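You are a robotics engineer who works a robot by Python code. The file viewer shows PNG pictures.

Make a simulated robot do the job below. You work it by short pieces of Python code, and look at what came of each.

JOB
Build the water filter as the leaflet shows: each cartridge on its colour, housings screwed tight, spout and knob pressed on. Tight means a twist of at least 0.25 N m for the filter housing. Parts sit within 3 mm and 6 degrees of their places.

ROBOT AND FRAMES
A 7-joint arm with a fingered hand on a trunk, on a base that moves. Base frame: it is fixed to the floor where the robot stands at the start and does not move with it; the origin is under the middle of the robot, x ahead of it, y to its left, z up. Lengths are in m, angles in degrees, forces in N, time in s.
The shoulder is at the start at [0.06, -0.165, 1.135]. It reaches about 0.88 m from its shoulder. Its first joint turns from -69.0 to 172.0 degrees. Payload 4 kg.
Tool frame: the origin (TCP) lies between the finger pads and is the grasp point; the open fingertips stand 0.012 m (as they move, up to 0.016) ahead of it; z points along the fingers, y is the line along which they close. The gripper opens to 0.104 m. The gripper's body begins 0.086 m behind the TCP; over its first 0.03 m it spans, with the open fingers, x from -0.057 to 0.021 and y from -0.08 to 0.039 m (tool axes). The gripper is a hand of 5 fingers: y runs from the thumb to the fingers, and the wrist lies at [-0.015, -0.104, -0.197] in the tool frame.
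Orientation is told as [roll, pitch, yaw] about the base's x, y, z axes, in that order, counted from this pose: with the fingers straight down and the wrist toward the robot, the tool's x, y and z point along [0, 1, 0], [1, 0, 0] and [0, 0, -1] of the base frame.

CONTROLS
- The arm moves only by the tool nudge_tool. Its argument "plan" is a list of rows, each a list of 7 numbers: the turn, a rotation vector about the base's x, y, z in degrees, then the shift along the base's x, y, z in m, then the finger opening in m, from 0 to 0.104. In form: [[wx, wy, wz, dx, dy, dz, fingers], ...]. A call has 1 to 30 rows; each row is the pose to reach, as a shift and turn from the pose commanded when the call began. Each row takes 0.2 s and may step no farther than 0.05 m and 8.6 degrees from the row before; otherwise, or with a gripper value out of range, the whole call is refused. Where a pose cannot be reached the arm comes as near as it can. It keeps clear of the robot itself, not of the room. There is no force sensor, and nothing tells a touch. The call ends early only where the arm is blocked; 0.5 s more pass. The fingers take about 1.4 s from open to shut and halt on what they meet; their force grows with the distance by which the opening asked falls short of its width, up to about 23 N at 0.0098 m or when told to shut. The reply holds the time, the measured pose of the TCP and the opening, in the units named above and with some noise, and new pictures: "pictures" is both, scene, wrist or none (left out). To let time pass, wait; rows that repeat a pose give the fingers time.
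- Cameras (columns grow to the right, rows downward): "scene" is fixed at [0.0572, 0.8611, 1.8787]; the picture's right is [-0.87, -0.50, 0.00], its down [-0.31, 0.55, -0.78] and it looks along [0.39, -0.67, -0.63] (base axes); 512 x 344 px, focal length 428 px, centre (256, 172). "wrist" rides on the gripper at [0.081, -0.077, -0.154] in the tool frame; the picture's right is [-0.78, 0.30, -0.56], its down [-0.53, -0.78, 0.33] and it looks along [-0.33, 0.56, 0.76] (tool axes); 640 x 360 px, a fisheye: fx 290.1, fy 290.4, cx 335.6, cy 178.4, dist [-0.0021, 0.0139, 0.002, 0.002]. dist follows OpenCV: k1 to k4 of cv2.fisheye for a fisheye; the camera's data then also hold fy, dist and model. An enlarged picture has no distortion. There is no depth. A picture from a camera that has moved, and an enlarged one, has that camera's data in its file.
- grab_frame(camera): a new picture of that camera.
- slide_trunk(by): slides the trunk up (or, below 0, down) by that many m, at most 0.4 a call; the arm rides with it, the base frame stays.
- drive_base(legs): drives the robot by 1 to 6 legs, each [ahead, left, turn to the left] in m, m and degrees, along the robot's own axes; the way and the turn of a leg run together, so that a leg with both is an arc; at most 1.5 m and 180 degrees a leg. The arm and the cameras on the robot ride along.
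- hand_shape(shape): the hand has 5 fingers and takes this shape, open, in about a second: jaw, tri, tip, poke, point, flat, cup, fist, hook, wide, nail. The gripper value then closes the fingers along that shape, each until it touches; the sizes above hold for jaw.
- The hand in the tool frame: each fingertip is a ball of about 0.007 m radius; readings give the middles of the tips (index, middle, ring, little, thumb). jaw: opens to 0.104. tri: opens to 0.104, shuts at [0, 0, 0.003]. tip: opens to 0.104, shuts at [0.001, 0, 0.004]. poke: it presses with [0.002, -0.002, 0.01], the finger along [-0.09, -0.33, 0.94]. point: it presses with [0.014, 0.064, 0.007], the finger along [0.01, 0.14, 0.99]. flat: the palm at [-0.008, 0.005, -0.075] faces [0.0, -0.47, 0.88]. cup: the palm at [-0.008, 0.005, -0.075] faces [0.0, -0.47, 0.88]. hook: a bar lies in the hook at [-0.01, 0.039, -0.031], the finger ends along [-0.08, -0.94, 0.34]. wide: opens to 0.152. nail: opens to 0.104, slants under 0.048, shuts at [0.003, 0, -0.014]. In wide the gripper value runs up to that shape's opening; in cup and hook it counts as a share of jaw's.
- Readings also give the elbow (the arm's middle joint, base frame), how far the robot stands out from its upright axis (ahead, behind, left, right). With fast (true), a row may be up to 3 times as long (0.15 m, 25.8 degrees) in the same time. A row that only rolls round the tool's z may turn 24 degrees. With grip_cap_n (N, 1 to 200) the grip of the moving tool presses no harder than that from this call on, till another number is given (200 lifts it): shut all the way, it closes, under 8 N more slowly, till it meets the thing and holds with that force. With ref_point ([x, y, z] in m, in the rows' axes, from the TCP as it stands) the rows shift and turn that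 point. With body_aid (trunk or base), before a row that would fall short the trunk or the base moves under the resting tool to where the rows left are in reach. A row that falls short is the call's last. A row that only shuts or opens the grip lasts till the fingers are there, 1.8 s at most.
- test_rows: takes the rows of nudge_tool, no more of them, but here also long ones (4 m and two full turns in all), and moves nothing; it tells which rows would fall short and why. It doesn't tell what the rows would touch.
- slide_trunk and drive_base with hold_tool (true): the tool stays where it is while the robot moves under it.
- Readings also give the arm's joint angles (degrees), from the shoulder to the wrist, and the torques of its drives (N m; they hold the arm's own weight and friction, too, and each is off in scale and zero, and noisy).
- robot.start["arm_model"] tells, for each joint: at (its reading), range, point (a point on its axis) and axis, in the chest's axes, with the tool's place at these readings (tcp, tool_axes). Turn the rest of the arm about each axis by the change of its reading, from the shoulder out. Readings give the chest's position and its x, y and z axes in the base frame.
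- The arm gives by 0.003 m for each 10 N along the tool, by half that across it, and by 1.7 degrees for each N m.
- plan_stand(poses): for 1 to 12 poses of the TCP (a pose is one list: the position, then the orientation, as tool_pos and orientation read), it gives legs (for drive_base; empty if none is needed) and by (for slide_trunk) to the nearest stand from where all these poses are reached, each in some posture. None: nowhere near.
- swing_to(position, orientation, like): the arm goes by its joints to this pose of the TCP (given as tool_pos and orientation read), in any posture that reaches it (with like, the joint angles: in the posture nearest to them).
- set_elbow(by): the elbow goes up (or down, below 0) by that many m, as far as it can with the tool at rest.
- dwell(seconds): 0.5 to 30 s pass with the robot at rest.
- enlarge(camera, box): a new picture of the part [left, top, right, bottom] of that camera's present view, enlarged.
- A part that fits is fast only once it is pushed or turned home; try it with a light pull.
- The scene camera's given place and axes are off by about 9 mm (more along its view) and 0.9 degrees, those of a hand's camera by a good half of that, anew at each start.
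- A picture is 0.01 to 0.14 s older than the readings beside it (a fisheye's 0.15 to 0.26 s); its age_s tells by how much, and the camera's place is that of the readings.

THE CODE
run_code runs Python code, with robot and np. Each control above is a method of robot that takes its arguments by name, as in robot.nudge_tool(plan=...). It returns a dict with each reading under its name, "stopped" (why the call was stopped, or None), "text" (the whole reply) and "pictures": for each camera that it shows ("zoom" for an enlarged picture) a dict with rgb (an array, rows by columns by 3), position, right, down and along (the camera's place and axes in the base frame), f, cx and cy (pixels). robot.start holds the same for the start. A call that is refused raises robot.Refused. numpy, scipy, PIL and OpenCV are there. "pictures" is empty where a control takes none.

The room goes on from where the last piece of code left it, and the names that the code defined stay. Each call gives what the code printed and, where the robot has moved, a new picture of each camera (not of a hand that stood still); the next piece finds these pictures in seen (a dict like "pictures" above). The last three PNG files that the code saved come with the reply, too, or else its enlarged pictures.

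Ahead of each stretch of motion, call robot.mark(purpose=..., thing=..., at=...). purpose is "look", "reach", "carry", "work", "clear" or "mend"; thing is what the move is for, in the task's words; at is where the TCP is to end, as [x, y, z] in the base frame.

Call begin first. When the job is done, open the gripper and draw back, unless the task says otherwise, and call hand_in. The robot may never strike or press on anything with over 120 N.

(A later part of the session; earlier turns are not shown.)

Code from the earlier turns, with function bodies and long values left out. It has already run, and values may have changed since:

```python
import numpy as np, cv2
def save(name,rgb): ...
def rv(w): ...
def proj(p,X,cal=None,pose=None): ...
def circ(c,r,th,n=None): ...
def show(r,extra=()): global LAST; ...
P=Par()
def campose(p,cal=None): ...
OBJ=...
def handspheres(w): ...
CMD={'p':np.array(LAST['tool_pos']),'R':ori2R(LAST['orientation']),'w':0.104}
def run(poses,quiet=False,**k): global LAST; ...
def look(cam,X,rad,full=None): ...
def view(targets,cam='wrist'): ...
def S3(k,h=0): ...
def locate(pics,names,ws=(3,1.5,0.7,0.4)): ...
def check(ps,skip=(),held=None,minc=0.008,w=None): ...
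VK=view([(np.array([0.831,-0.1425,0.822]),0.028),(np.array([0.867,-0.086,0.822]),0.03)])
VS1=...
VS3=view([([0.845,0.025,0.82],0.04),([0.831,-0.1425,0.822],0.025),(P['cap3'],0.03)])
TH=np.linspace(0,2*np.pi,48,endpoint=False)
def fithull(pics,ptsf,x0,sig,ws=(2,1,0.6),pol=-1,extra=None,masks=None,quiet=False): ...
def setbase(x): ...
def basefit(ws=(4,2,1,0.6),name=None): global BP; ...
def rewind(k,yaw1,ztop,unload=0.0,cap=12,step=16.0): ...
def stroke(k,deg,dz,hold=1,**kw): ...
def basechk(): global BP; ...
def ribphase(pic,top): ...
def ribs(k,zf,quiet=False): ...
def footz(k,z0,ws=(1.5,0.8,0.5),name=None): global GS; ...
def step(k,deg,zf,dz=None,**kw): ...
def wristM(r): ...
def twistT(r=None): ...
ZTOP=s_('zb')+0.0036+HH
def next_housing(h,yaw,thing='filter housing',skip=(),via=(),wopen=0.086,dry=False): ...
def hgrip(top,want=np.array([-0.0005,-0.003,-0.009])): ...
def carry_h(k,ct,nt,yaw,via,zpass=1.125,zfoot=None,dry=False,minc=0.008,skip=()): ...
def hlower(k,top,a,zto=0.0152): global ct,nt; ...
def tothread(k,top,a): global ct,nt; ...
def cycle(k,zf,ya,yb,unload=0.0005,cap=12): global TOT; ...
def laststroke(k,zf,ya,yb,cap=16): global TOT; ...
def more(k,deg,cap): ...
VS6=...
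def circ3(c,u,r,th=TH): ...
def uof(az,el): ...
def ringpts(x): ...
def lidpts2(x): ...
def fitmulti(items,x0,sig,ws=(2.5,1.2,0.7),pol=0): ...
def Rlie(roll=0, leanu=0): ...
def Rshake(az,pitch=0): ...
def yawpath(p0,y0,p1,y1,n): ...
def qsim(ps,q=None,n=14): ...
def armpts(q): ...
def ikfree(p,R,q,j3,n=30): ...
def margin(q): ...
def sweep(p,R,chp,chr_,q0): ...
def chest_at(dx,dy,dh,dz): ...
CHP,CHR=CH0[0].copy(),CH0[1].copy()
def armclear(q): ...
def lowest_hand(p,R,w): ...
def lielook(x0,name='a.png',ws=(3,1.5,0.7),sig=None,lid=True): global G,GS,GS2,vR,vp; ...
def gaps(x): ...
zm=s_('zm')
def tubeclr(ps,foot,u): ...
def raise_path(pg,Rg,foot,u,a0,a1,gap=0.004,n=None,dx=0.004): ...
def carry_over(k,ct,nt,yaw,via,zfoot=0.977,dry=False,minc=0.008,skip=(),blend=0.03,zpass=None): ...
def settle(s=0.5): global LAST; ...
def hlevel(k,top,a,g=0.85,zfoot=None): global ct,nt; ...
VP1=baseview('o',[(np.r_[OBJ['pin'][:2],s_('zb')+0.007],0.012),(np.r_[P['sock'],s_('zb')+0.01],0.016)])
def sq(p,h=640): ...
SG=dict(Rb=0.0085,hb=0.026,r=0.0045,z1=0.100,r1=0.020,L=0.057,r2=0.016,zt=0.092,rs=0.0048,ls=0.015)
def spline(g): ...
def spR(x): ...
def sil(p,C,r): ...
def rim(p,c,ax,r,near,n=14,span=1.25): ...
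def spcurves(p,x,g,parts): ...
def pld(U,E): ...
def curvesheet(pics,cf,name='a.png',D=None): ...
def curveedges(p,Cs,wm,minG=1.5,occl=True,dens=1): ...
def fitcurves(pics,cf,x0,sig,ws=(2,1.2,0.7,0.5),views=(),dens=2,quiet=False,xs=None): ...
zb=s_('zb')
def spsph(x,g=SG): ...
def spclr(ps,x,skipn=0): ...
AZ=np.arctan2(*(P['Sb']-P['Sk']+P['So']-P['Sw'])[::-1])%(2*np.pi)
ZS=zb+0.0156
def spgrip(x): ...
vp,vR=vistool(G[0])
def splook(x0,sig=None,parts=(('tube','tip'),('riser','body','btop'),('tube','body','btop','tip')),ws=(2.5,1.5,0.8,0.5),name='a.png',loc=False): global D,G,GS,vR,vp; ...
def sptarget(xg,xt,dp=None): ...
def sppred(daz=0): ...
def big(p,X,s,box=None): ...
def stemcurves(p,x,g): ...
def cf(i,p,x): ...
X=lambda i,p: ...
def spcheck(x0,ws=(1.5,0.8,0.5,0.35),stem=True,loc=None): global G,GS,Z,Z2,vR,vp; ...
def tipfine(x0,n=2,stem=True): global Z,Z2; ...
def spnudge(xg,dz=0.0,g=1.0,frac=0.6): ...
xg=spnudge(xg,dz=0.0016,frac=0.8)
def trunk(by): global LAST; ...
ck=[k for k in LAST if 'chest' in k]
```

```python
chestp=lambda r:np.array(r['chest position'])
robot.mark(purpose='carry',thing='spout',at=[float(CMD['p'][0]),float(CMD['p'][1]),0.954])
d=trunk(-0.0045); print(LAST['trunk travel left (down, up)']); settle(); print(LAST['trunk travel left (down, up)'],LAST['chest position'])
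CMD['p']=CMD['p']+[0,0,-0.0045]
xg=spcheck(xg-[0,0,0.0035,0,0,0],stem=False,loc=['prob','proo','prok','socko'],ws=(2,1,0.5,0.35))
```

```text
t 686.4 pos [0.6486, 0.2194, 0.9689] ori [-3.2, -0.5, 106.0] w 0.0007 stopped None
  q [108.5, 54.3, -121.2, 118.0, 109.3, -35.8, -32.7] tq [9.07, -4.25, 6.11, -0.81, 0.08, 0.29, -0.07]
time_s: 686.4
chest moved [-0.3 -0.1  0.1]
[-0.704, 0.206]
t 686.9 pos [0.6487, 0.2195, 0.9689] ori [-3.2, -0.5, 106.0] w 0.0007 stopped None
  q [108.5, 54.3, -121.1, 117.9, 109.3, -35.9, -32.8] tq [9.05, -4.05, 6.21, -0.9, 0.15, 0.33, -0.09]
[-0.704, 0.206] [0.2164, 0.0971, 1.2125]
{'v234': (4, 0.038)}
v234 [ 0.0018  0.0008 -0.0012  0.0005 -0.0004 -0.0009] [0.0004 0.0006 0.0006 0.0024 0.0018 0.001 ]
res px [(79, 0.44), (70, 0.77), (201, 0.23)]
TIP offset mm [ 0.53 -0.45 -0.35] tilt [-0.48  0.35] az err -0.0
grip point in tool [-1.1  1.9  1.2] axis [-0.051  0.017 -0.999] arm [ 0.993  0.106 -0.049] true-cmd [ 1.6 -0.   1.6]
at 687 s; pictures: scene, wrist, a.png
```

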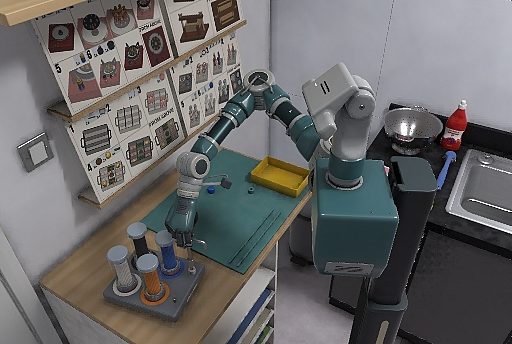

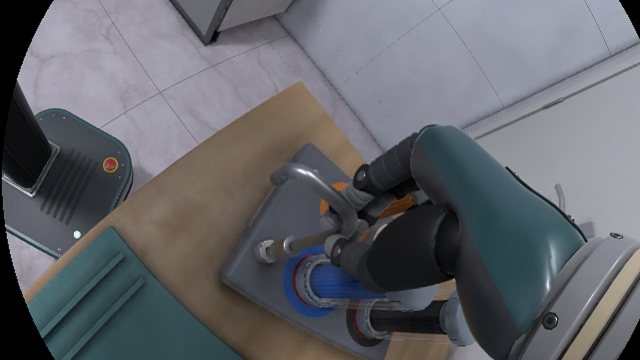

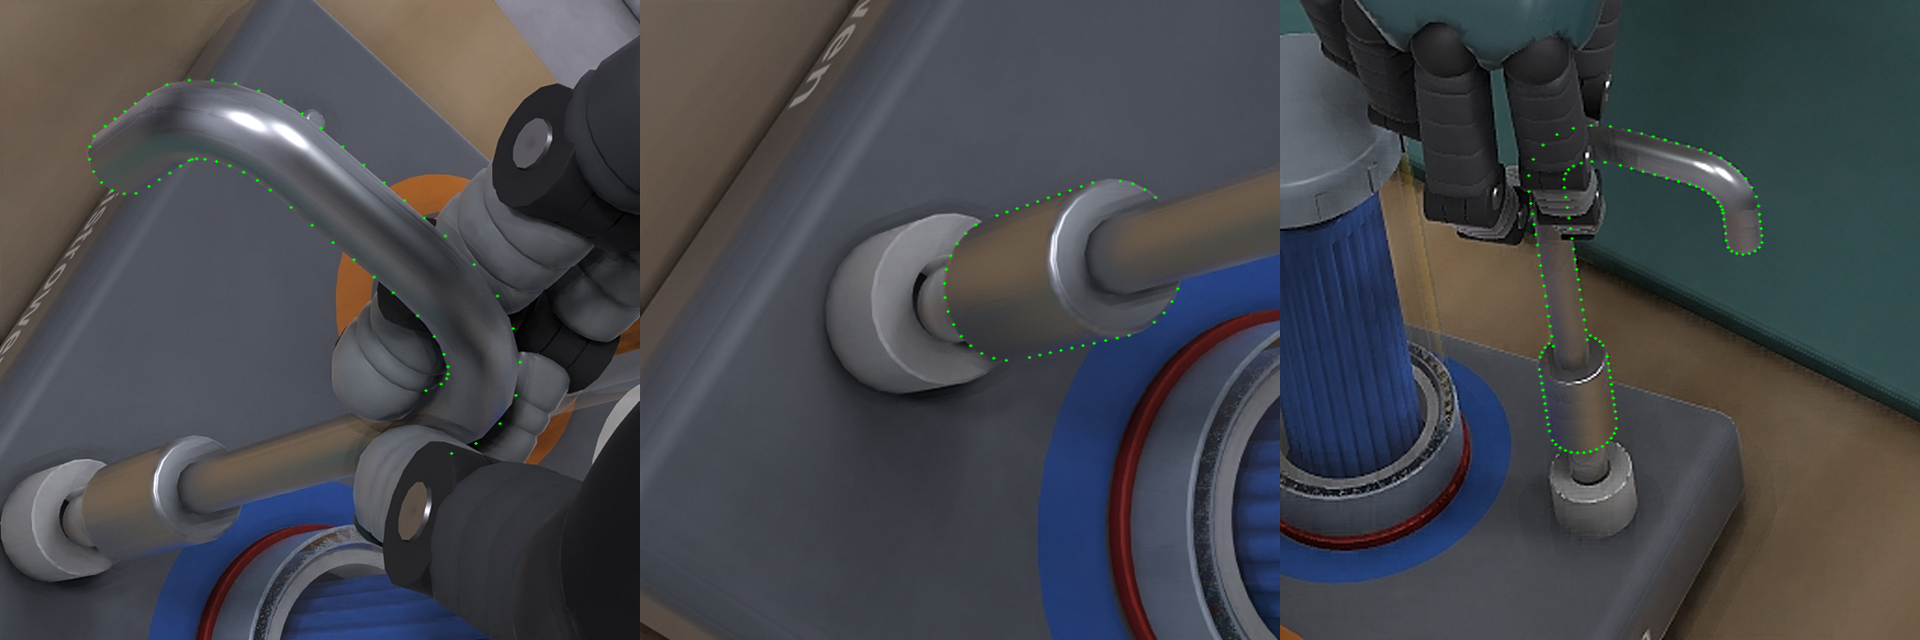

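```python
tip=xg[:3]-spR(xg)[:,2]*SG['ls']; e=tip[:2]-P['sock']; dd=np.r_[-e/np.linalg.norm(e),0]; print(dd)
gp=vp+vR@np.array([-0.001,0.0019,0.0015]); piv=np.r_[tip[:2]-dd[:2]*0.0034,ZS]; axr=np.cross([0,0,1.],dd)
PL0,RL0=CMD['p'].copy(),CMD['R'].copy(); L0=gp-piv
def leanpose(th,bias,dz=0.0):
    Rr=rv(axr*np.radians(th)); Rh=rv(axr*np.radians(th-bias)); return (PL0+(Rr@L0-L0)-(Rh@(gp-vp)-(gp-vp))+[0,0,dz],Rh@RL0,0.0)
ps=[leanpose(th,b) for th,b in((1,0.3),(3,0.8),(5.5,1.2),(7.8,1.5),(9,1.5))]
check(ps,w=0.008,minc=0.004)
robot.mark(purpose='mend',thing='spout',at=list(map(float,ps[-1][0])))
r=run(ps); settle(); print(LAST['fingertips'])
Rr=rv(axr*np.radians(9)); n=Rr@spR(xg)[:,2]; x0=np.r_[piv+Rr@(xg[:3]-piv),n[:2],xg[5]]
xg=spcheck(x0,stem=False,loc=['prob','proo','prok','socko'],ws=(2.5,1.2,0.6,0.35))
```

```text
[-0.7621  0.6474  0.    ]
5 rows; clear [('Hb', (0.0185, 0, 31)), ('Ho', (0.0477, 4, 42)), ('Hk', (0.0927, 0, 39))] wrist dist 0.356..0.372 every row is in reach
t 688.2 pos [0.6362, 0.2293, 0.9658] ori [-7.3, 5.9, 106.1] w 0.0007 stopped None
  q [112.8, 48.0, -124.0, 121.7, 96.2, -36.6, -16.8] tq [9.75, -3.55, 5.67, -1.05, -0.04, 0.3, -0.03]
  err mm [ 0.8 -0.3  0.7] deg [0.01 0.27 0.13] elbow [0.6428, -0.1507, 1.2929]
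t 688.7 pos [0.6362, 0.2292, 0.9658] ori [-7.3, 6.0, 106.1] w 0.0007 stopped None
  q [112.8, 47.9, -124.0, 121.7, 96.1, -36.6, -16.8] tq [9.21, -4.12, 5.95, -1.16, 0.02, 0.35, -0.05]
[[0.0094, 0.0047, 0.0036], [-0.0082, 0.0049, 0.0026], [-0.0255, -0.0039, -0.0661], [-0.0366, -0.0052, -0.0703], [-0.0006, -0.0078, 0.0021]]
{'v235': (4, 0.035)}
v235 [ 0.0002 -0.0006  0.0004 -0.0022 -0.0007 -0.0017] [0.0004 0.0006 0.0006 0.0025 0.0018 0.0009]
res px [(82, 0.38), (72, 0.74), (190, 0.24)]
TIP offset mm [ 0.63 -0.56 -1.06] tilt [-7.48  6.2 ] az err 0.2
grip point in tool [-0.8  1.4  0.4] axis [-0.033  0.032 -0.999] arm [ 0.994  0.108 -0.03 ] true-cmd [1.5 0.4 0.7]
at 689 s; pictures: scene, wrist, a.png
```

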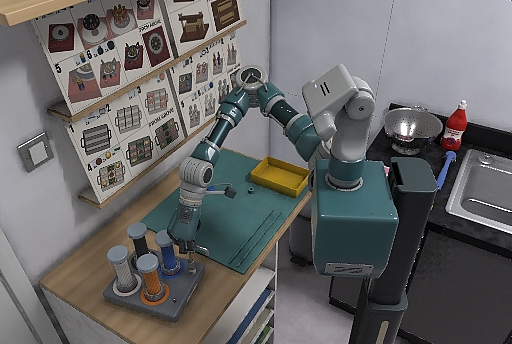

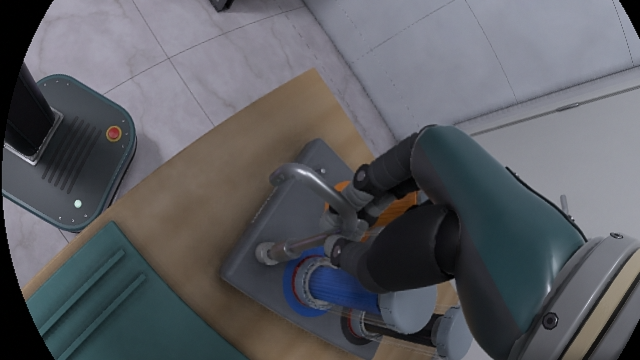

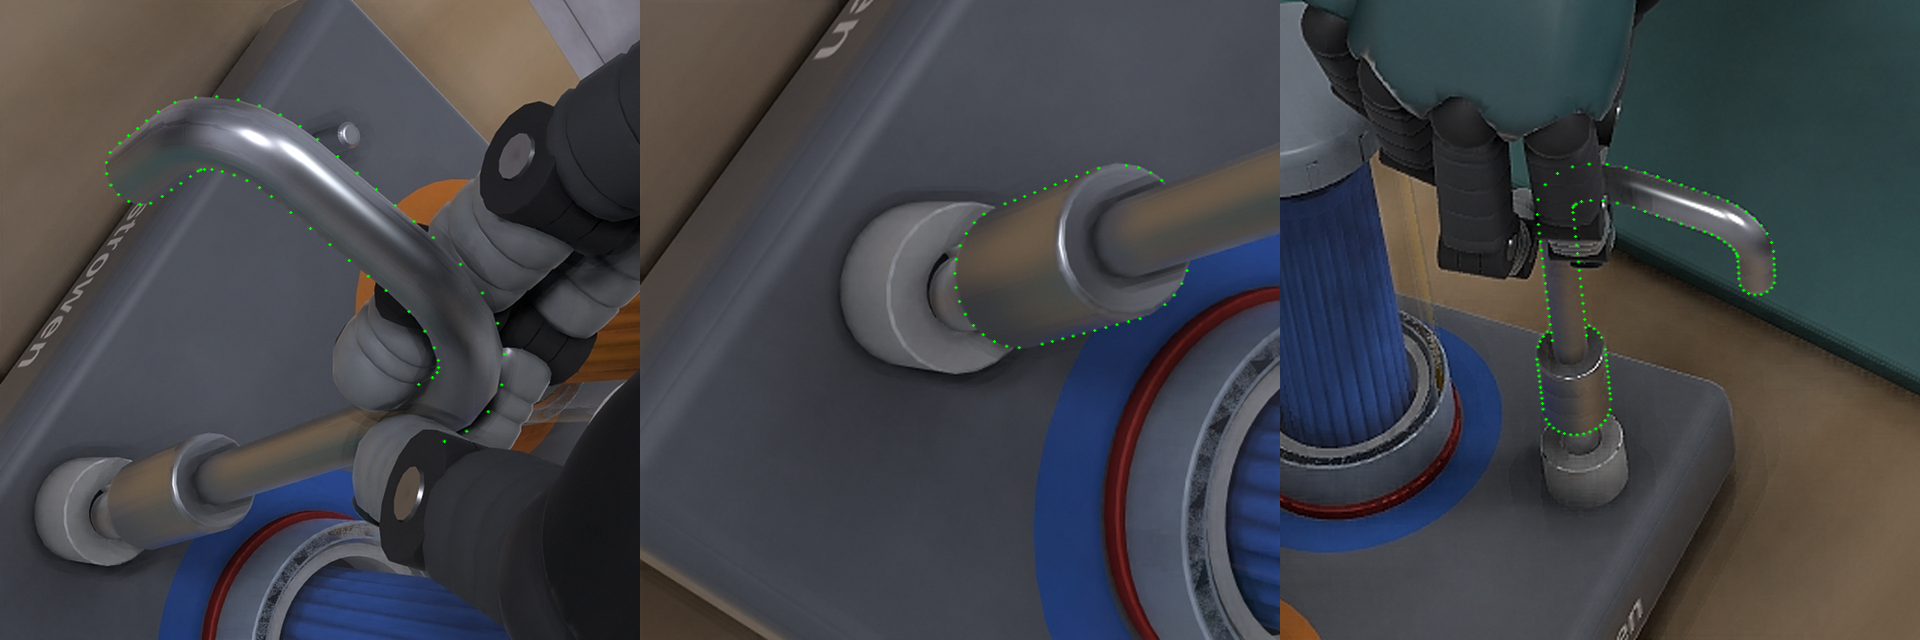

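```python
p0=CMD['p'].copy(); R0=CMD['R']
r=run([(p0+[0,0,z],R0,0.0) for z in(0.001,0.0019,0.0026)]); settle(); print(LAST['fingertips'])
xg=spcheck(xg,stem=False,loc=['prob','proo','prok','socko'],ws=(2,1.2,0.6,0.35))
```

```text
t 689.4 pos [0.6369, 0.2296, 0.9656] ori [-7.2, 6.0, 106.1] w 0.0007 stopped None
  q [112.9, 48.1, -124.0, 121.8, 96.2, -36.7, -16.8] tq [10.85, -3.09, 7.42, -0.57, 0.28, 0.51, -0.06]
  err mm [ 1.5  0.  -2.1] deg [-0.11  0.34  0.12] elbow [0.6413, -0.1498, 1.2912]
t 689.9 pos [0.6367, 0.2296, 0.9661] ori [-7.3, 6.0, 106.1] w 0.0007 stopped None
  q [112.9, 48.1, -123.9, 121.8, 96.2, -36.8, -16.8] tq [10.65, -3.52, 7.01, -1.09, 0.14, 0.58, -0.03]
[[0.0094, 0.0047, 0.0036], [-0.0082, 0.0049, 0.0026], [-0.0255, -0.0039, -0.0661], [-0.0366, -0.0052, -0.0703], [-0.0006, -0.0078, 0.0021]]
{'v236': (5, 0.041)}
v236 [ 0.0001  0.     -0.0004 -0.0011  0.0017 -0.0001] [0.0004 0.0006 0.0006 0.0025 0.0018 0.0009]
res px [(83, 0.33), (74, 0.54), (186, 0.24)]
TIP offset mm [-0.38  0.16 -0.94] tilt [-6.88  5.56] az err 0.4
grip point in tool [-1.   1.9  1.6] axis [-0.038  0.021 -0.999] arm [ 0.994  0.105 -0.035] true-cmd [ 1.5 -0.5 -0.3]
at 690 s; pictures: scene, wrist, a.png
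```

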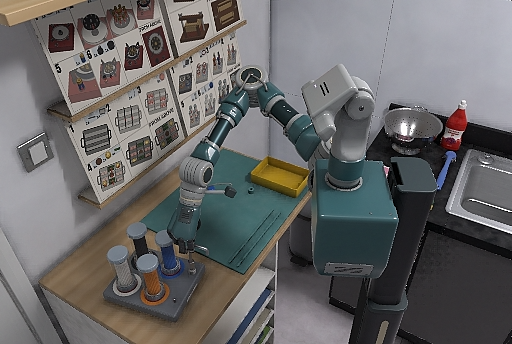

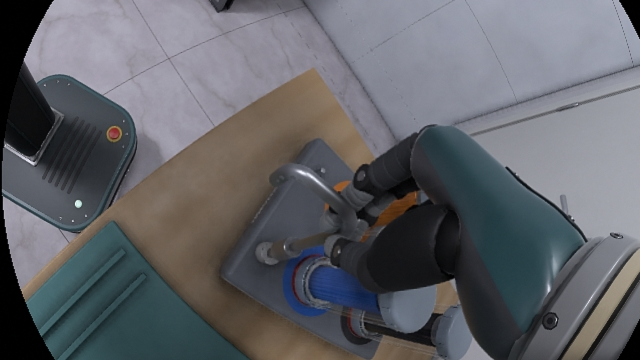

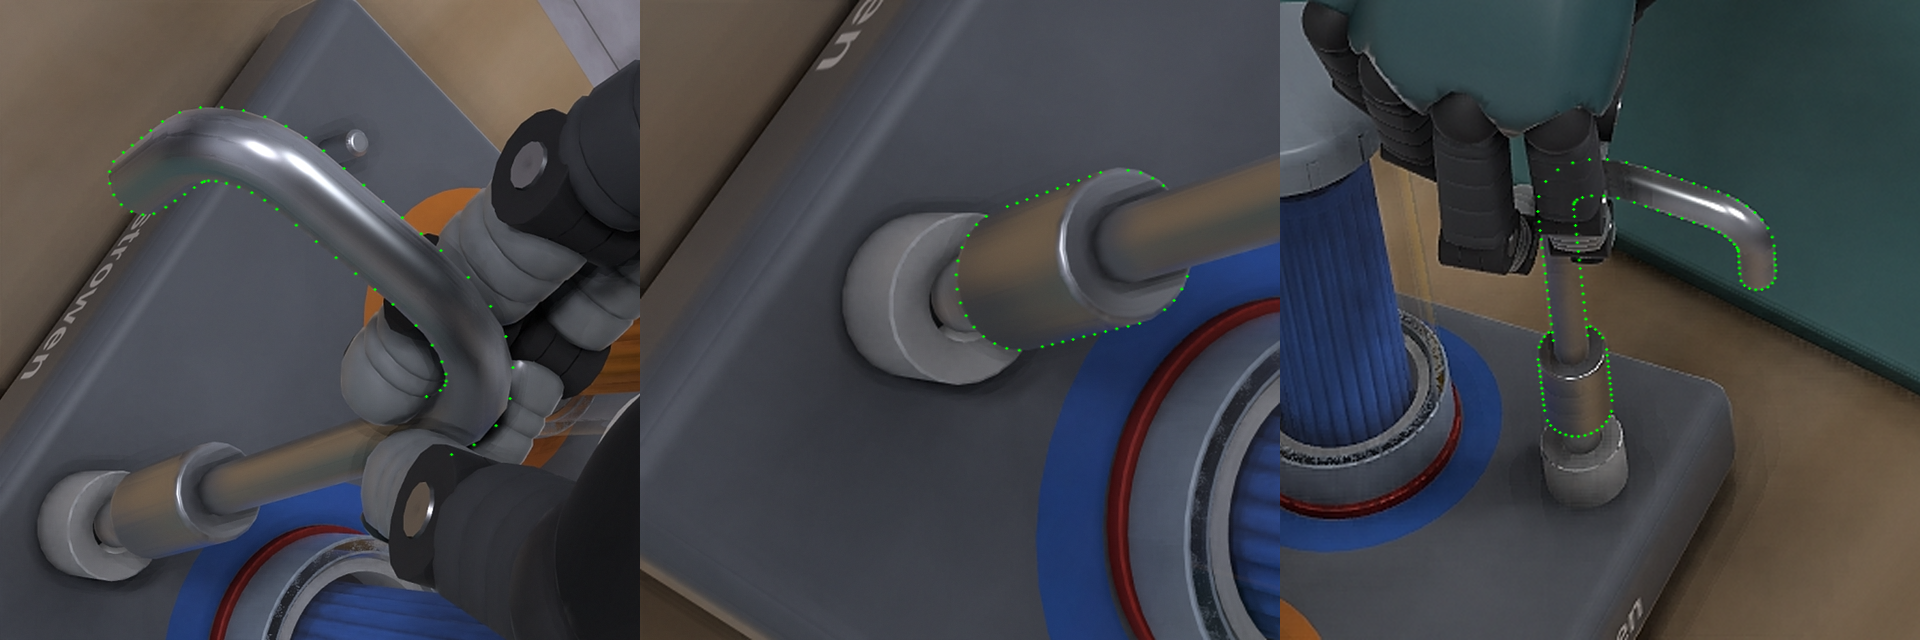

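```python
def sprow(depth,f,x=None):
    x=xg if x is None else x
    xt=np.r_[0,0,0,x[3:5]*f,AZ]; tip=np.r_[P['sock']+np.array([-0.0003,0.00015])*f,ZS-depth]; xt[:3]=tip+spR(xt)[:,2]*SG['ls']
    p,R=sptarget(x,xt); return (p-[0,0,0.0003],R,0.0)
ps=[sprow(d_,f) for d_,f in((0.0019,1.0),(0.003,0.9),(0.004,0.66),(0.005,0.38),(0.006,0.13),(0.0072,0.0),(0.0085,0.0))]
check(ps,w=0.008,minc=0.004)
robot.mark(purpose='work',thing='spout',at=[float(ps[-1][0][0]),float(ps[-1][0][1]),0.954])
r=run(ps); settle(); print(LAST['fingertips'])
xg=spcheck(np.r_[P['sock'],ZS+SG['ls']-0.0075,0,0,AZ],stem=False,loc=['prob','proo','prok','socko'],ws=(3,1.5,0.7,0.35))
```

```text
7 rows; clear [('Hb', (0.0119, 6, 31)), ('Ho', (0.0483, 1, 42)), ('Hk', (0.0879, 6, 39))] wrist dist 0.354..0.378 every row is in reach
t 691.5 pos [0.6514, 0.2182, 0.9606] ori [-2.5, -1.6, 106.0] w 0.0007 stopped None
  q [106.0, 55.0, -119.4, 117.2, 109.8, -36.1, -34.0] tq [10.1, -3.03, 7.69, -0.5, 0.5, 0.65, -0.07]
  err mm [ 2.2 -0.4 -0.4] deg [0.33 0.07 0.26] elbow [0.6336, -0.1851, 1.2568]
t 692.0 pos [0.6513, 0.2174, 0.9598] ori [-2.6, -1.4, 105.9] w 0.0007 stopped None
  q [106.0, 55.1, -119.5, 117.4, 109.7, -36.0, -33.9] tq [10.07, -3.26, 7.51, -0.24, 0.39, 0.59, -0.02]
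[[0.0094, 0.0047, 0.0036], [-0.0082, 0.0049, 0.0026], [-0.0255, -0.0039, -0.0661], [-0.0366, -0.0052, -0.0703], [-0.0006, -0.0078, 0.0021]]
{'v237': (3, 0.038)}
v237 [ 0.0007  0.0001 -0.0004 -0.0008 -0.001   0.0009] [0.0005 0.0006 0.0006 0.0025 0.0019 0.0011]
res px [(79, 0.45), (68, 0.6), (210, 0.33)]
TIP offset mm [-0.01  0.48 -8.66] tilt [ 0.06 -0.18] az err 0.2
grip point in tool [-0.9  1.9  1.6] axis [-0.044  0.021 -0.999] arm [ 0.994  0.099 -0.042] true-cmd [ 1.7 -0.4 -0.2]
at 692 s; pictures: scene, wrist, a.png
```

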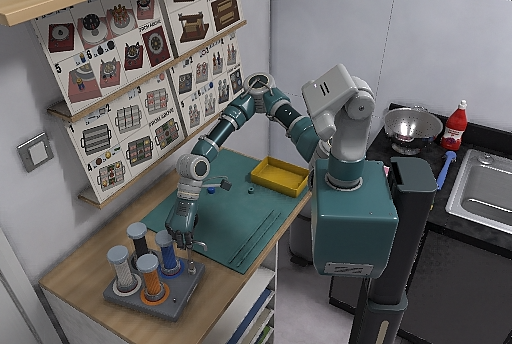

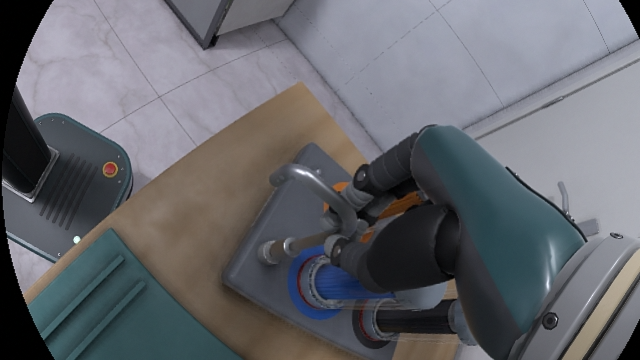

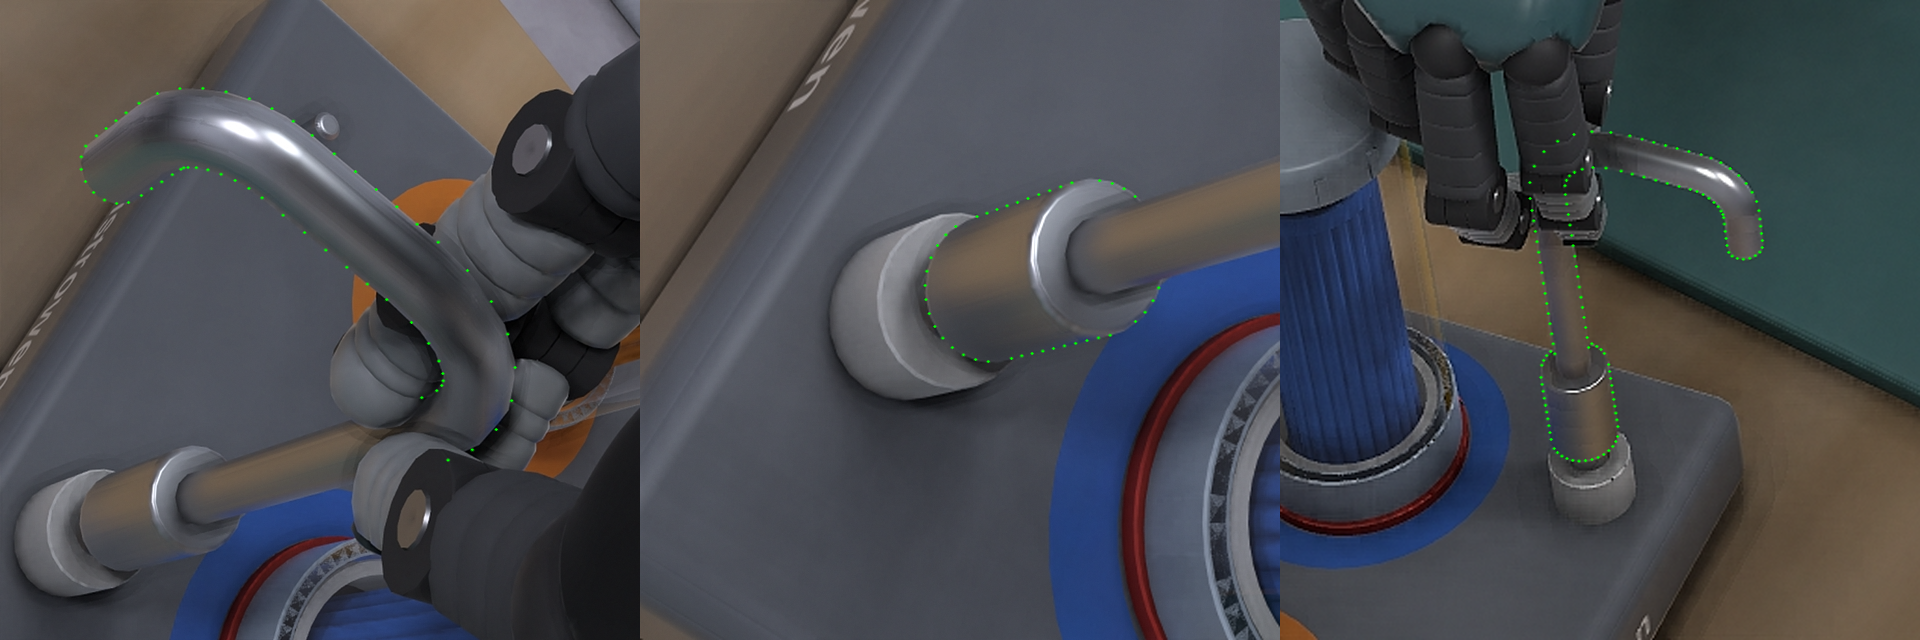

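```python
H=handspheres(0.002); p=look('scene',vp+vR@[-0.035,0.01,-0.035],0.03); X=H[:,:3]@vR.T+vp
im=np.clip(cv2.resize(p['rgb'],None,fx=3,fy=3,interpolation=cv2.INTER_CUBIC)*1.5,0,255).astype(np.uint8)
for i in range(30,46):
    u=(proj(p,X[i])[0]+.5)*3; rr=H[i,3]*p['f']/np.linalg.norm(X[i]-campose(p)[0])*3; cv2.circle(im,tuple(u.astype(int)),int(rr),(0,255,0),1,cv2.LINE_AA); cv2.putText(im,str(i),tuple(u.astype(int)),0,0.5,(255,255,0),1)
w_=view([(vp+vR@[-0.035,0.005,-0.04],0.04)])[0]; im2=np.clip(cv2.resize(w_['rgb'],(1032,1032),interpolation=cv2.INTER_CUBIC)*1.5,0,255).astype(np.uint8)
save('a.png',np.hstack([im[:,300:1200],im2]))
print(X[30:46].round(4)[[1,2,3,4,9,10,11,12]],ZTOP)
```

```text
[[0.6752 0.2295 0.9941]
 [0.6752 0.2295 0.9941]
 [0.672  0.2405 0.9984]
 [0.6687 0.2514 1.0026]
 [0.6893 0.2333 1.0047]
 [0.6893 0.2333 1.0047]
 [0.686  0.2442 1.009 ]
 [0.6828 0.2551 1.0133]] 0.980670323656998
at 692 s; pictures: a.png
```

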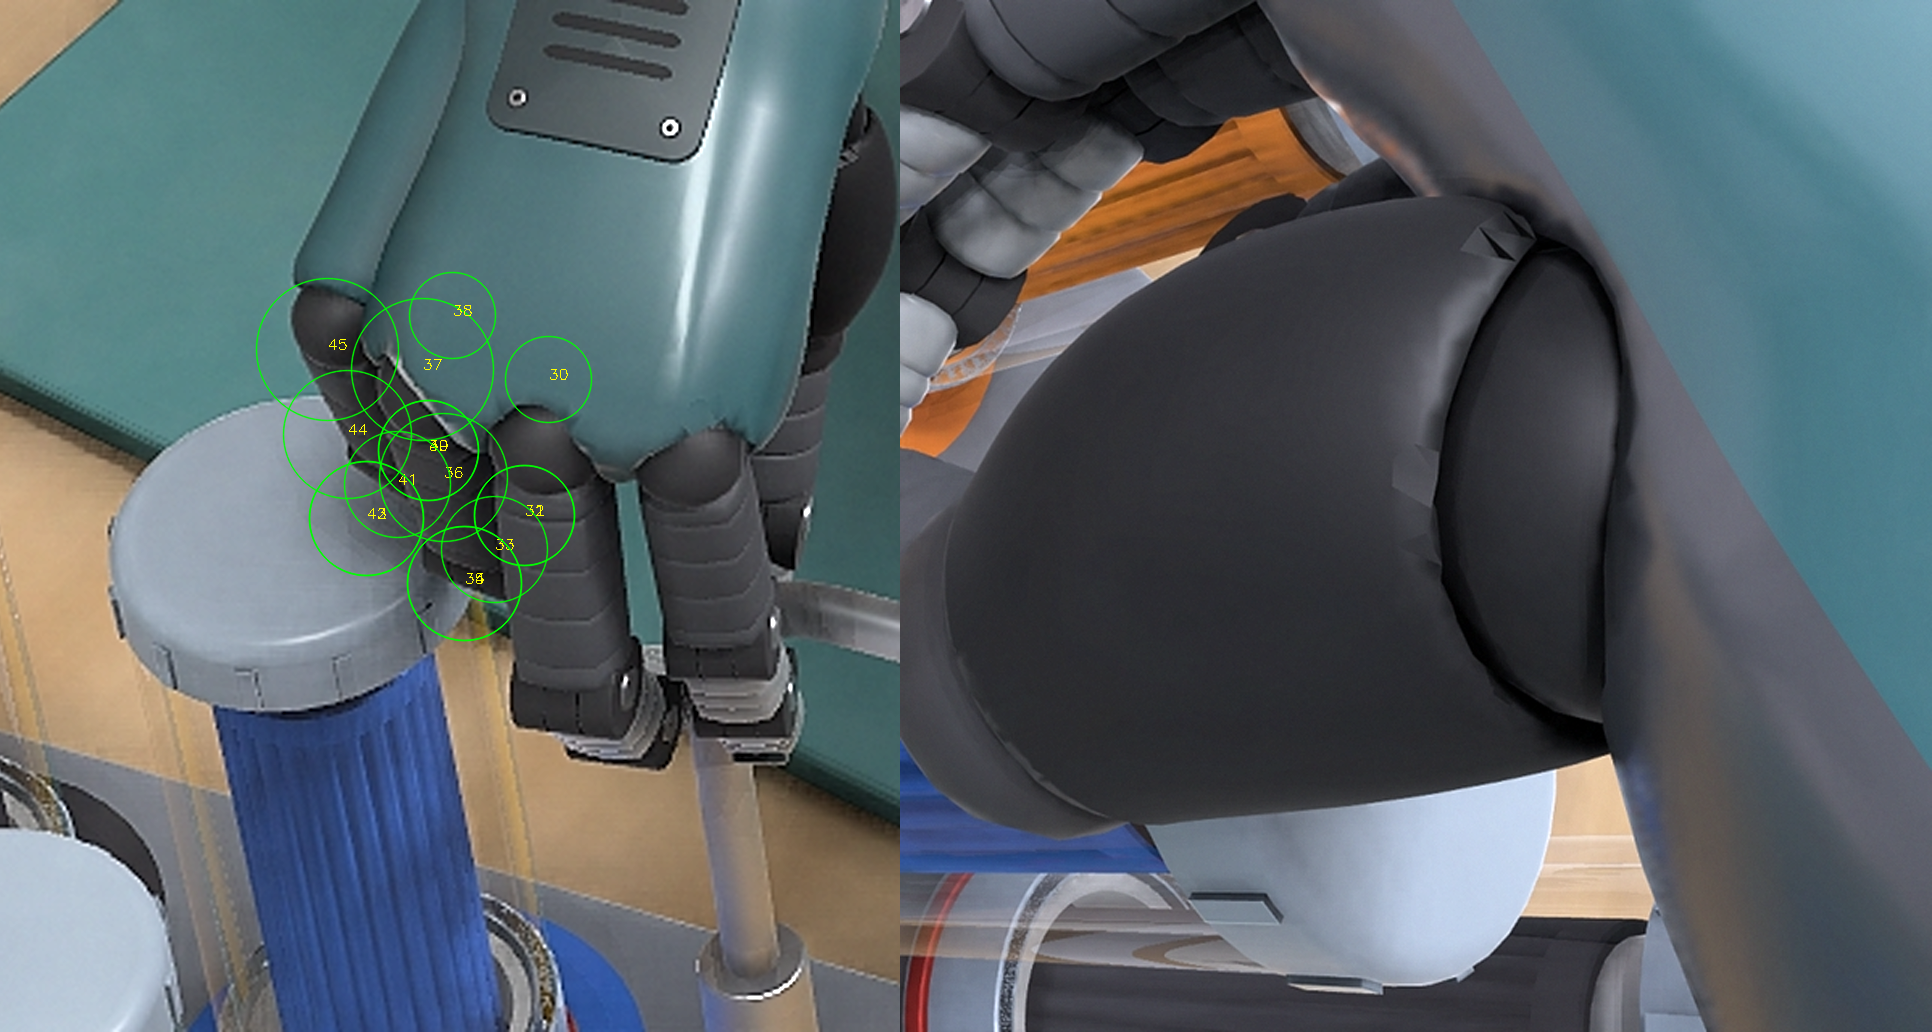

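```python
p0=CMD['p'].copy(); R0=CMD['R']
r=run([(p0-[0,0,z],R0,0.0) for z in(0.0025,0.005,0.0072,0.009,0.0105,0.0118)]); settle(); print(LAST['fingertips'])
xg=spcheck(np.r_[P['sock'],ZS+SG['ls']-0.015,0,0,AZ],stem=False,loc=['prob','proo','prok','socko'],ws=(3,1.5,0.7,0.35))
```

```text
t 693.4 pos [0.65, 0.2187, 0.953] ori [-2.7, -1.7, 105.8] w 0.0009 stopped None
  q [104.8, 54.7, -119.6, 116.9, 108.8, -35.0, -34.0] tq [7.42, -4.97, 5.1, -0.37, -0.05, 0.39, -0.11]
  err mm [0.8 0.1 3.8] deg [ 0.48 -0.09  0.06] elbow [0.6329, -0.1822, 1.2542]
t 693.9 pos [0.65, 0.2187, 0.953] ori [-2.7, -1.7, 105.8] w 0.0009 stopped None
  q [104.8, 54.7, -119.6, 116.9, 108.8, -35.0, -34.1] tq [7.95, -5.17, 5.09, -0.33, 0.02, 0.39, -0.11]
[[0.0078, 0.0055, 0.0038], [-0.0091, 0.0037, 0.0033], [-0.0255, -0.0039, -0.0661], [-0.0366, -0.0052, -0.0703], [-0.0006, -0.0078, 0.0021]]
{'v239': (5, 0.044)}
v239 [ 0.0016 -0.0001 -0.0002 -0.0016 -0.0021 -0.0008] [0.0004 0.0006 0.0006 0.0025 0.0018 0.001 ]
res px [(80, 0.43), (62, 0.54), (201, 0.28)]
TIP offset mm [ -0.27  -0.02 -15.72] tilt [0.25 0.09] az err 0.3
grip point in tool [-1.   1.  -0.1] axis [-0.053  0.025 -0.998] arm [ 0.994  0.097 -0.05 ] true-cmd [1.5 0.6 2.9]
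at 694 s; pictures: scene, wrist, a.png
```

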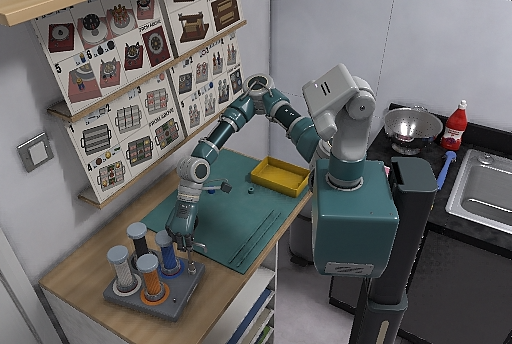

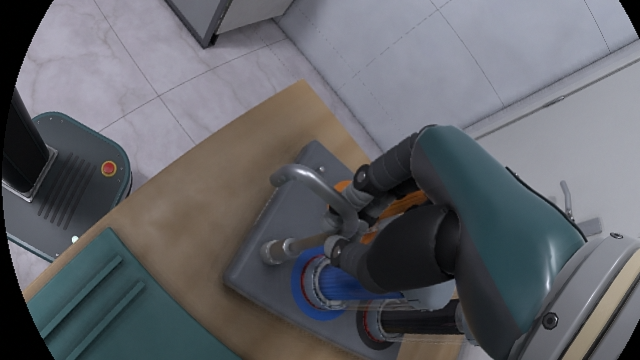

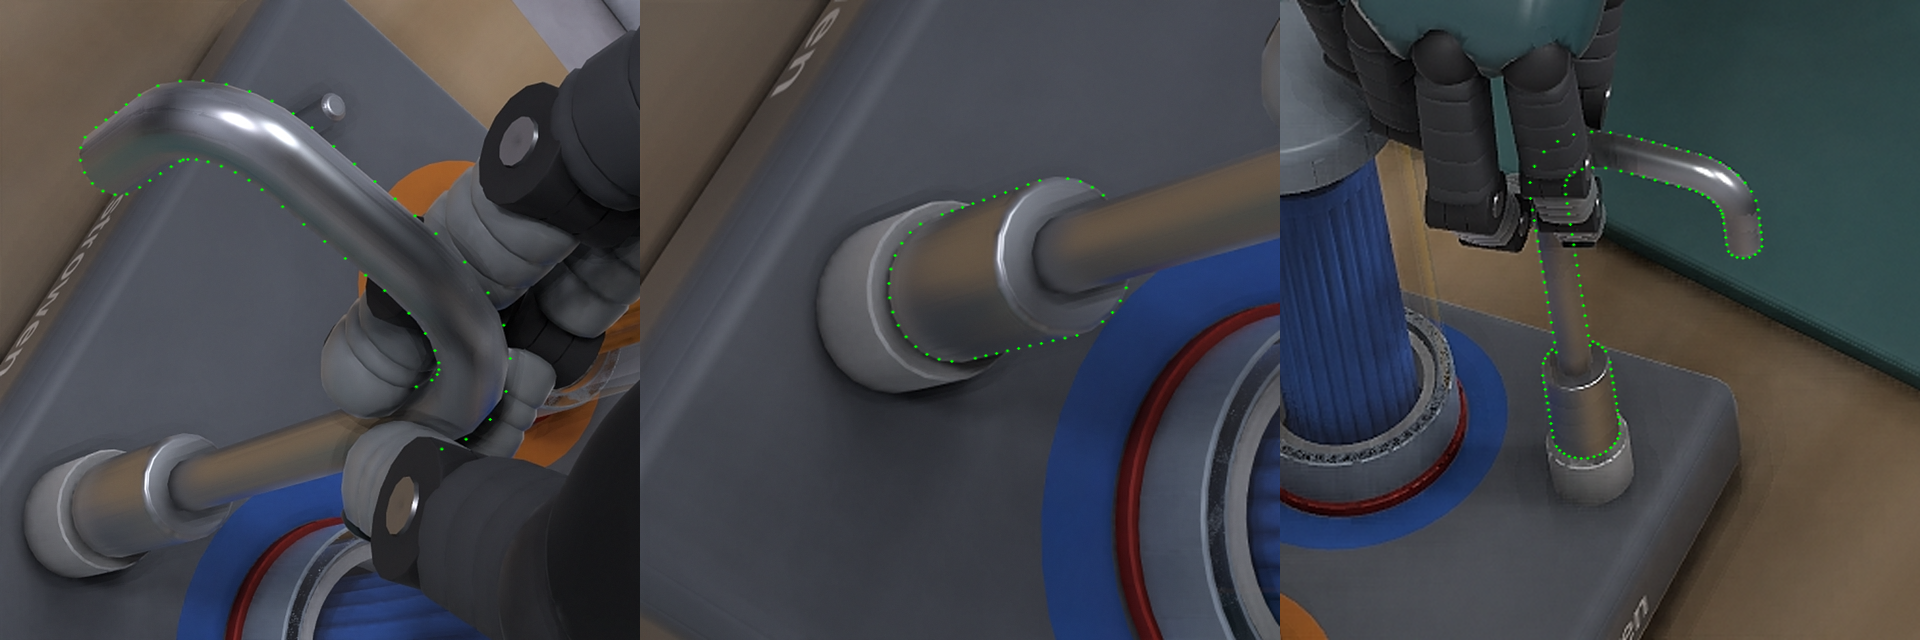

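```python
p0=CMD['p'].copy(); R0=CMD['R']
r=run([(p0+[0,0,z],R0,0.0) for z in(0.0025,0.005,0.0068)]); settle(); print(LAST['fingertips'])
xg=spcheck(xg+[0,0,0.0007,0,0,0],stem=False,loc=['prob','proo','prok','socko'],ws=(2.5,1.2,0.6,0.35))
```

```text
t 694.8 pos [0.6502, 0.2184, 0.9534] ori [-2.6, -1.4, 105.9] w 0.0003 stopped None
  q [105.1, 55.0, -119.3, 117.2, 108.8, -35.6, -33.7] tq [11.42, -3.97, 9.1, 0.45, 0.84, 0.9, 0.06]
  err mm [ 1.  -0.2 -2.6] deg [ 0.16 -0.08  0.16] elbow [0.6346, -0.1809, 1.2559]
t 695.3 pos [0.6502, 0.2185, 0.9536] ori [-2.6, -1.5, 105.9] w 0.0002 stopped None
  q [105.1, 54.9, -119.4, 117.3, 108.7, -35.5, -33.6] tq [12.12, -4.38, 9.52, 0.95, 0.86, 1.03, 0.05]
[[0.0078, 0.0055, 0.0038], [-0.0085, 0.005, 0.0033], [-0.0255, -0.0039, -0.0661], [-0.0366, -0.0052, -0.0703], [-0.0006, -0.0078, 0.0021]]
{'v240': (5, 0.044)}
v240 [ 0.0006  0.0004 -0.0004 -0.001   0.0009 -0.0016] [0.0004 0.0006 0.0006 0.0025 0.0018 0.001 ]
res px [(81, 0.4), (68, 0.54), (205, 0.28)]
TIP offset mm [ -0.23  -0.06 -15.69] tilt [0.26 0.08] az err 0.4
grip point in tool [-1.1  1.4  2.2] axis [-0.048  0.024 -0.999] arm [ 0.994  0.097 -0.046] true-cmd [ 1.5 -0.  -1.6]
at 695 s; pictures: scene, wrist, a.png
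```

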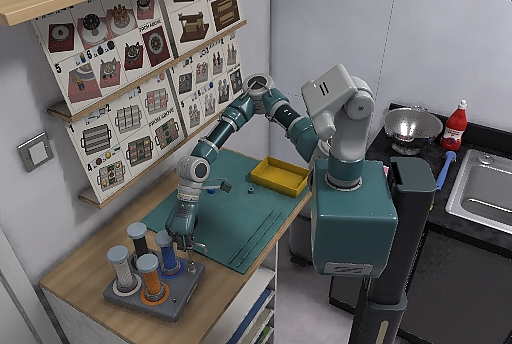

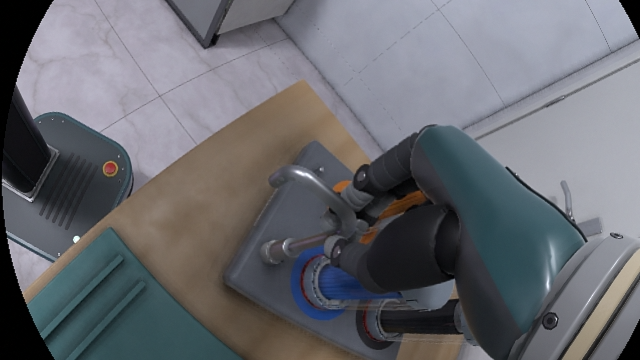

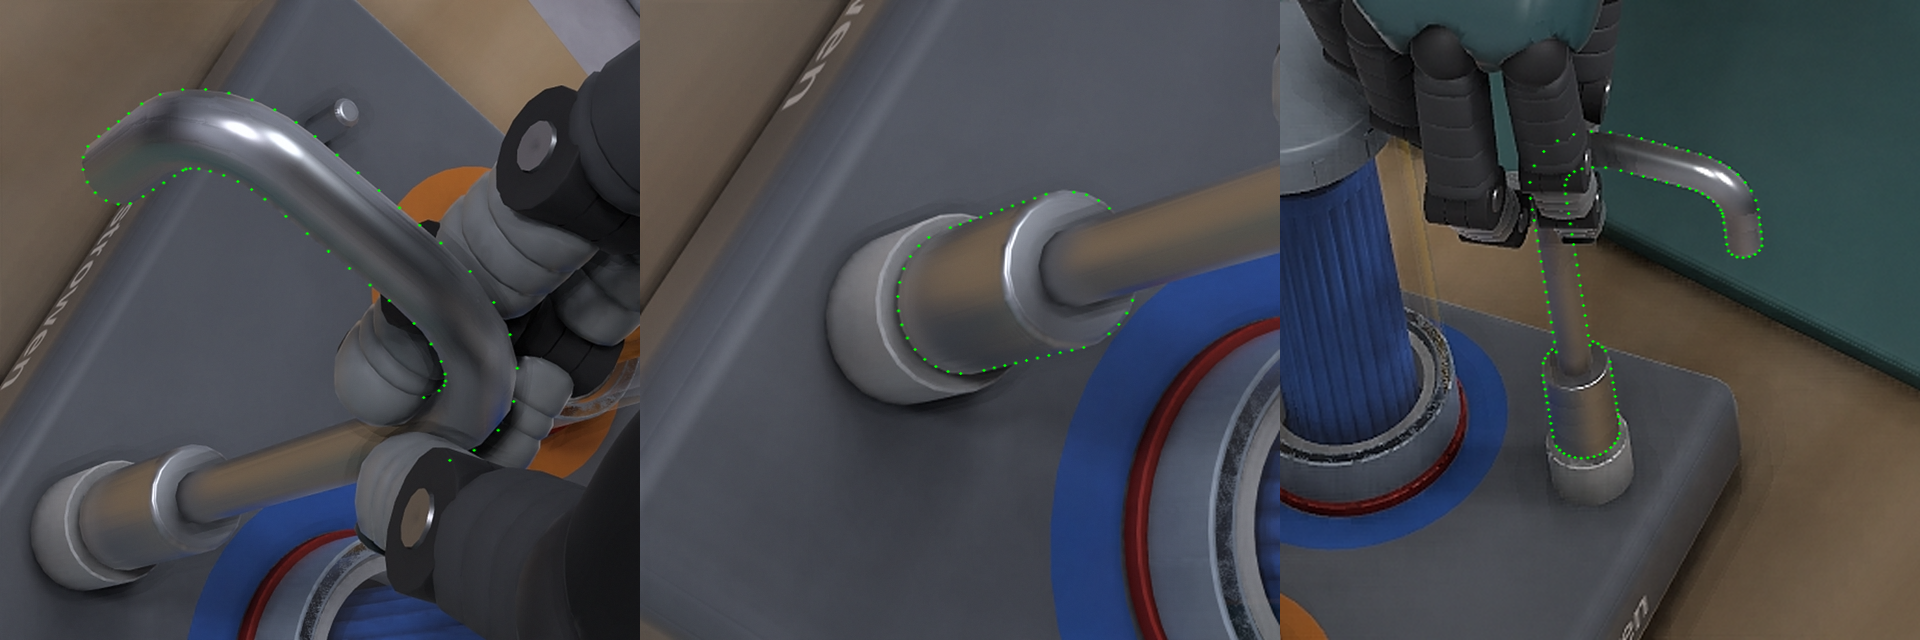

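```python
XSP=xg.copy(); pin0=np.array(OBJ['pin'][:2])
Gp=view([(S3('b',0.01),0.05),(S3('o',0.01),0.05),(S3('k',0.01),0.05),(np.r_[P['sock'],ZS+0.005],0.03),(np.r_[pin0,zb+0.007],0.012)]); locate(Gp[:-1],['prob','proo','prok','socko'])
Ps=look('scene',np.r_[pin0,zb+0.007],0.01); PPIN=[VP1[-2],Gp[-1],Ps]
def pinpts(x): return np.vstack([circ(np.r_[x[:2],z],r,TH) for z,r in((zb+0.0002,x[3]),(zb+x[2]-0.001,x[3]),(zb+x[2]-0.0003,x[3]-0.0003),(zb+x[2],x[3]-0.001))])
xp,D=fithull(PPIN,pinpts,np.r_[pin0,0.013,0.003],[0.002,0.002,0.002,0.0005],ws=(1.5,0.8,0.4,0.3),pol=0); print('pin',xp)
def crop(p,X,c,h,D=None,out=640):
    u=proj(p,c)[0]; H,W=p['rgb'].shape[:2]; b=[int(max(0,min(W-2*h,u[0]-h))),int(max(0,min(H-2*h,u[1]-h)))]; b+=[b[0]+2*h,b[1]+2*h]; return big(p,X,out/(2*h),b)
save('a.png',np.hstack([crop(p,pinpts(xp)[::3],np.r_[xp[:2],zb+0.007],h) for p,h in zip(PPIN,(80,80,32))]))
Ks=look('scene',[0.831,-0.1425,0.82],0.02); PKN=[VK[0],VS1[2],VS3[1],VS6[2],Ks]
def knobpts(c,n=(0,0),R_=None,t=None,f=0.002):
    R_=R_ or KR[0]; t=t or KR[1]; ax=rv([-n[1],n[0],0])[:,2]
    return np.vstack([circ(c-ax*h,r,TH,n) for h,r in((0,R_-f),(0.3*f,R_-0.3*f),(f,R_),(t,R_))])
kf=lambda x:knobpts(np.r_[x[:2],zm+x[2]],R_=x[3],t=x[2],f=x[4])
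out=[]
for p in PKN:
    y,D=fithull([p],kf,[0.831,-0.1425,0.0165,0.013,0.002],[0.004,0.004,0.002,0.001,0.0007],ws=(3,1.5,0.7,0.4),pol=0); out.append(crop(p,kf(y)[::2],np.r_[y[:2],zm+0.008],160 if p['cam']=='wrist' else 40))
save('b.png',np.vstack([np.hstack(out[:3]),np.hstack(out[3:]+[out[0]*0])]))
```

```text
{'v241': (5, 0.044)}
v241 [ 0.0006  0.0004 -0.0004 -0.001   0.001  -0.0016] [0.0004 0.0006 0.0006 0.0025 0.0018 0.001 ]
fit [0.6324 0.3284 0.0134 0.0035] sd [0.  0.1 0.1 0. ] [(50, 0.64), (51, 0.35), (63, 0.34)]
pin [0.6324 0.3284 0.0134 0.0035]
fit [ 0.8301 -0.1441  0.019   0.0138  0.0019] sd [0.1 0.1 1.2 0.1 0.7] [(70, 0.59)]
fit [ 0.829  -0.1412  0.0196  0.0138  0.0019] sd [0.1 0.1 0.3 0.  0.5] [(70, 0.45)]
fit [ 0.8311 -0.1422  0.0188  0.0138  0.0012] sd [0.1 0.1 0.6 0.  0.7] [(70, 0.75)]
fit [ 0.8311 -0.1442  0.0193  0.0139  0.002 ] sd [0.1 0.1 0.5 0.1 0.6] [(68, 0.25)]
fit [ 0.83   -0.1423  0.0165  0.0129  0.002 ] sd [0.5 1.  2.  0.9 0.7] [(15, 0.1)]
at 695 s; pictures: a.png, b.png
```

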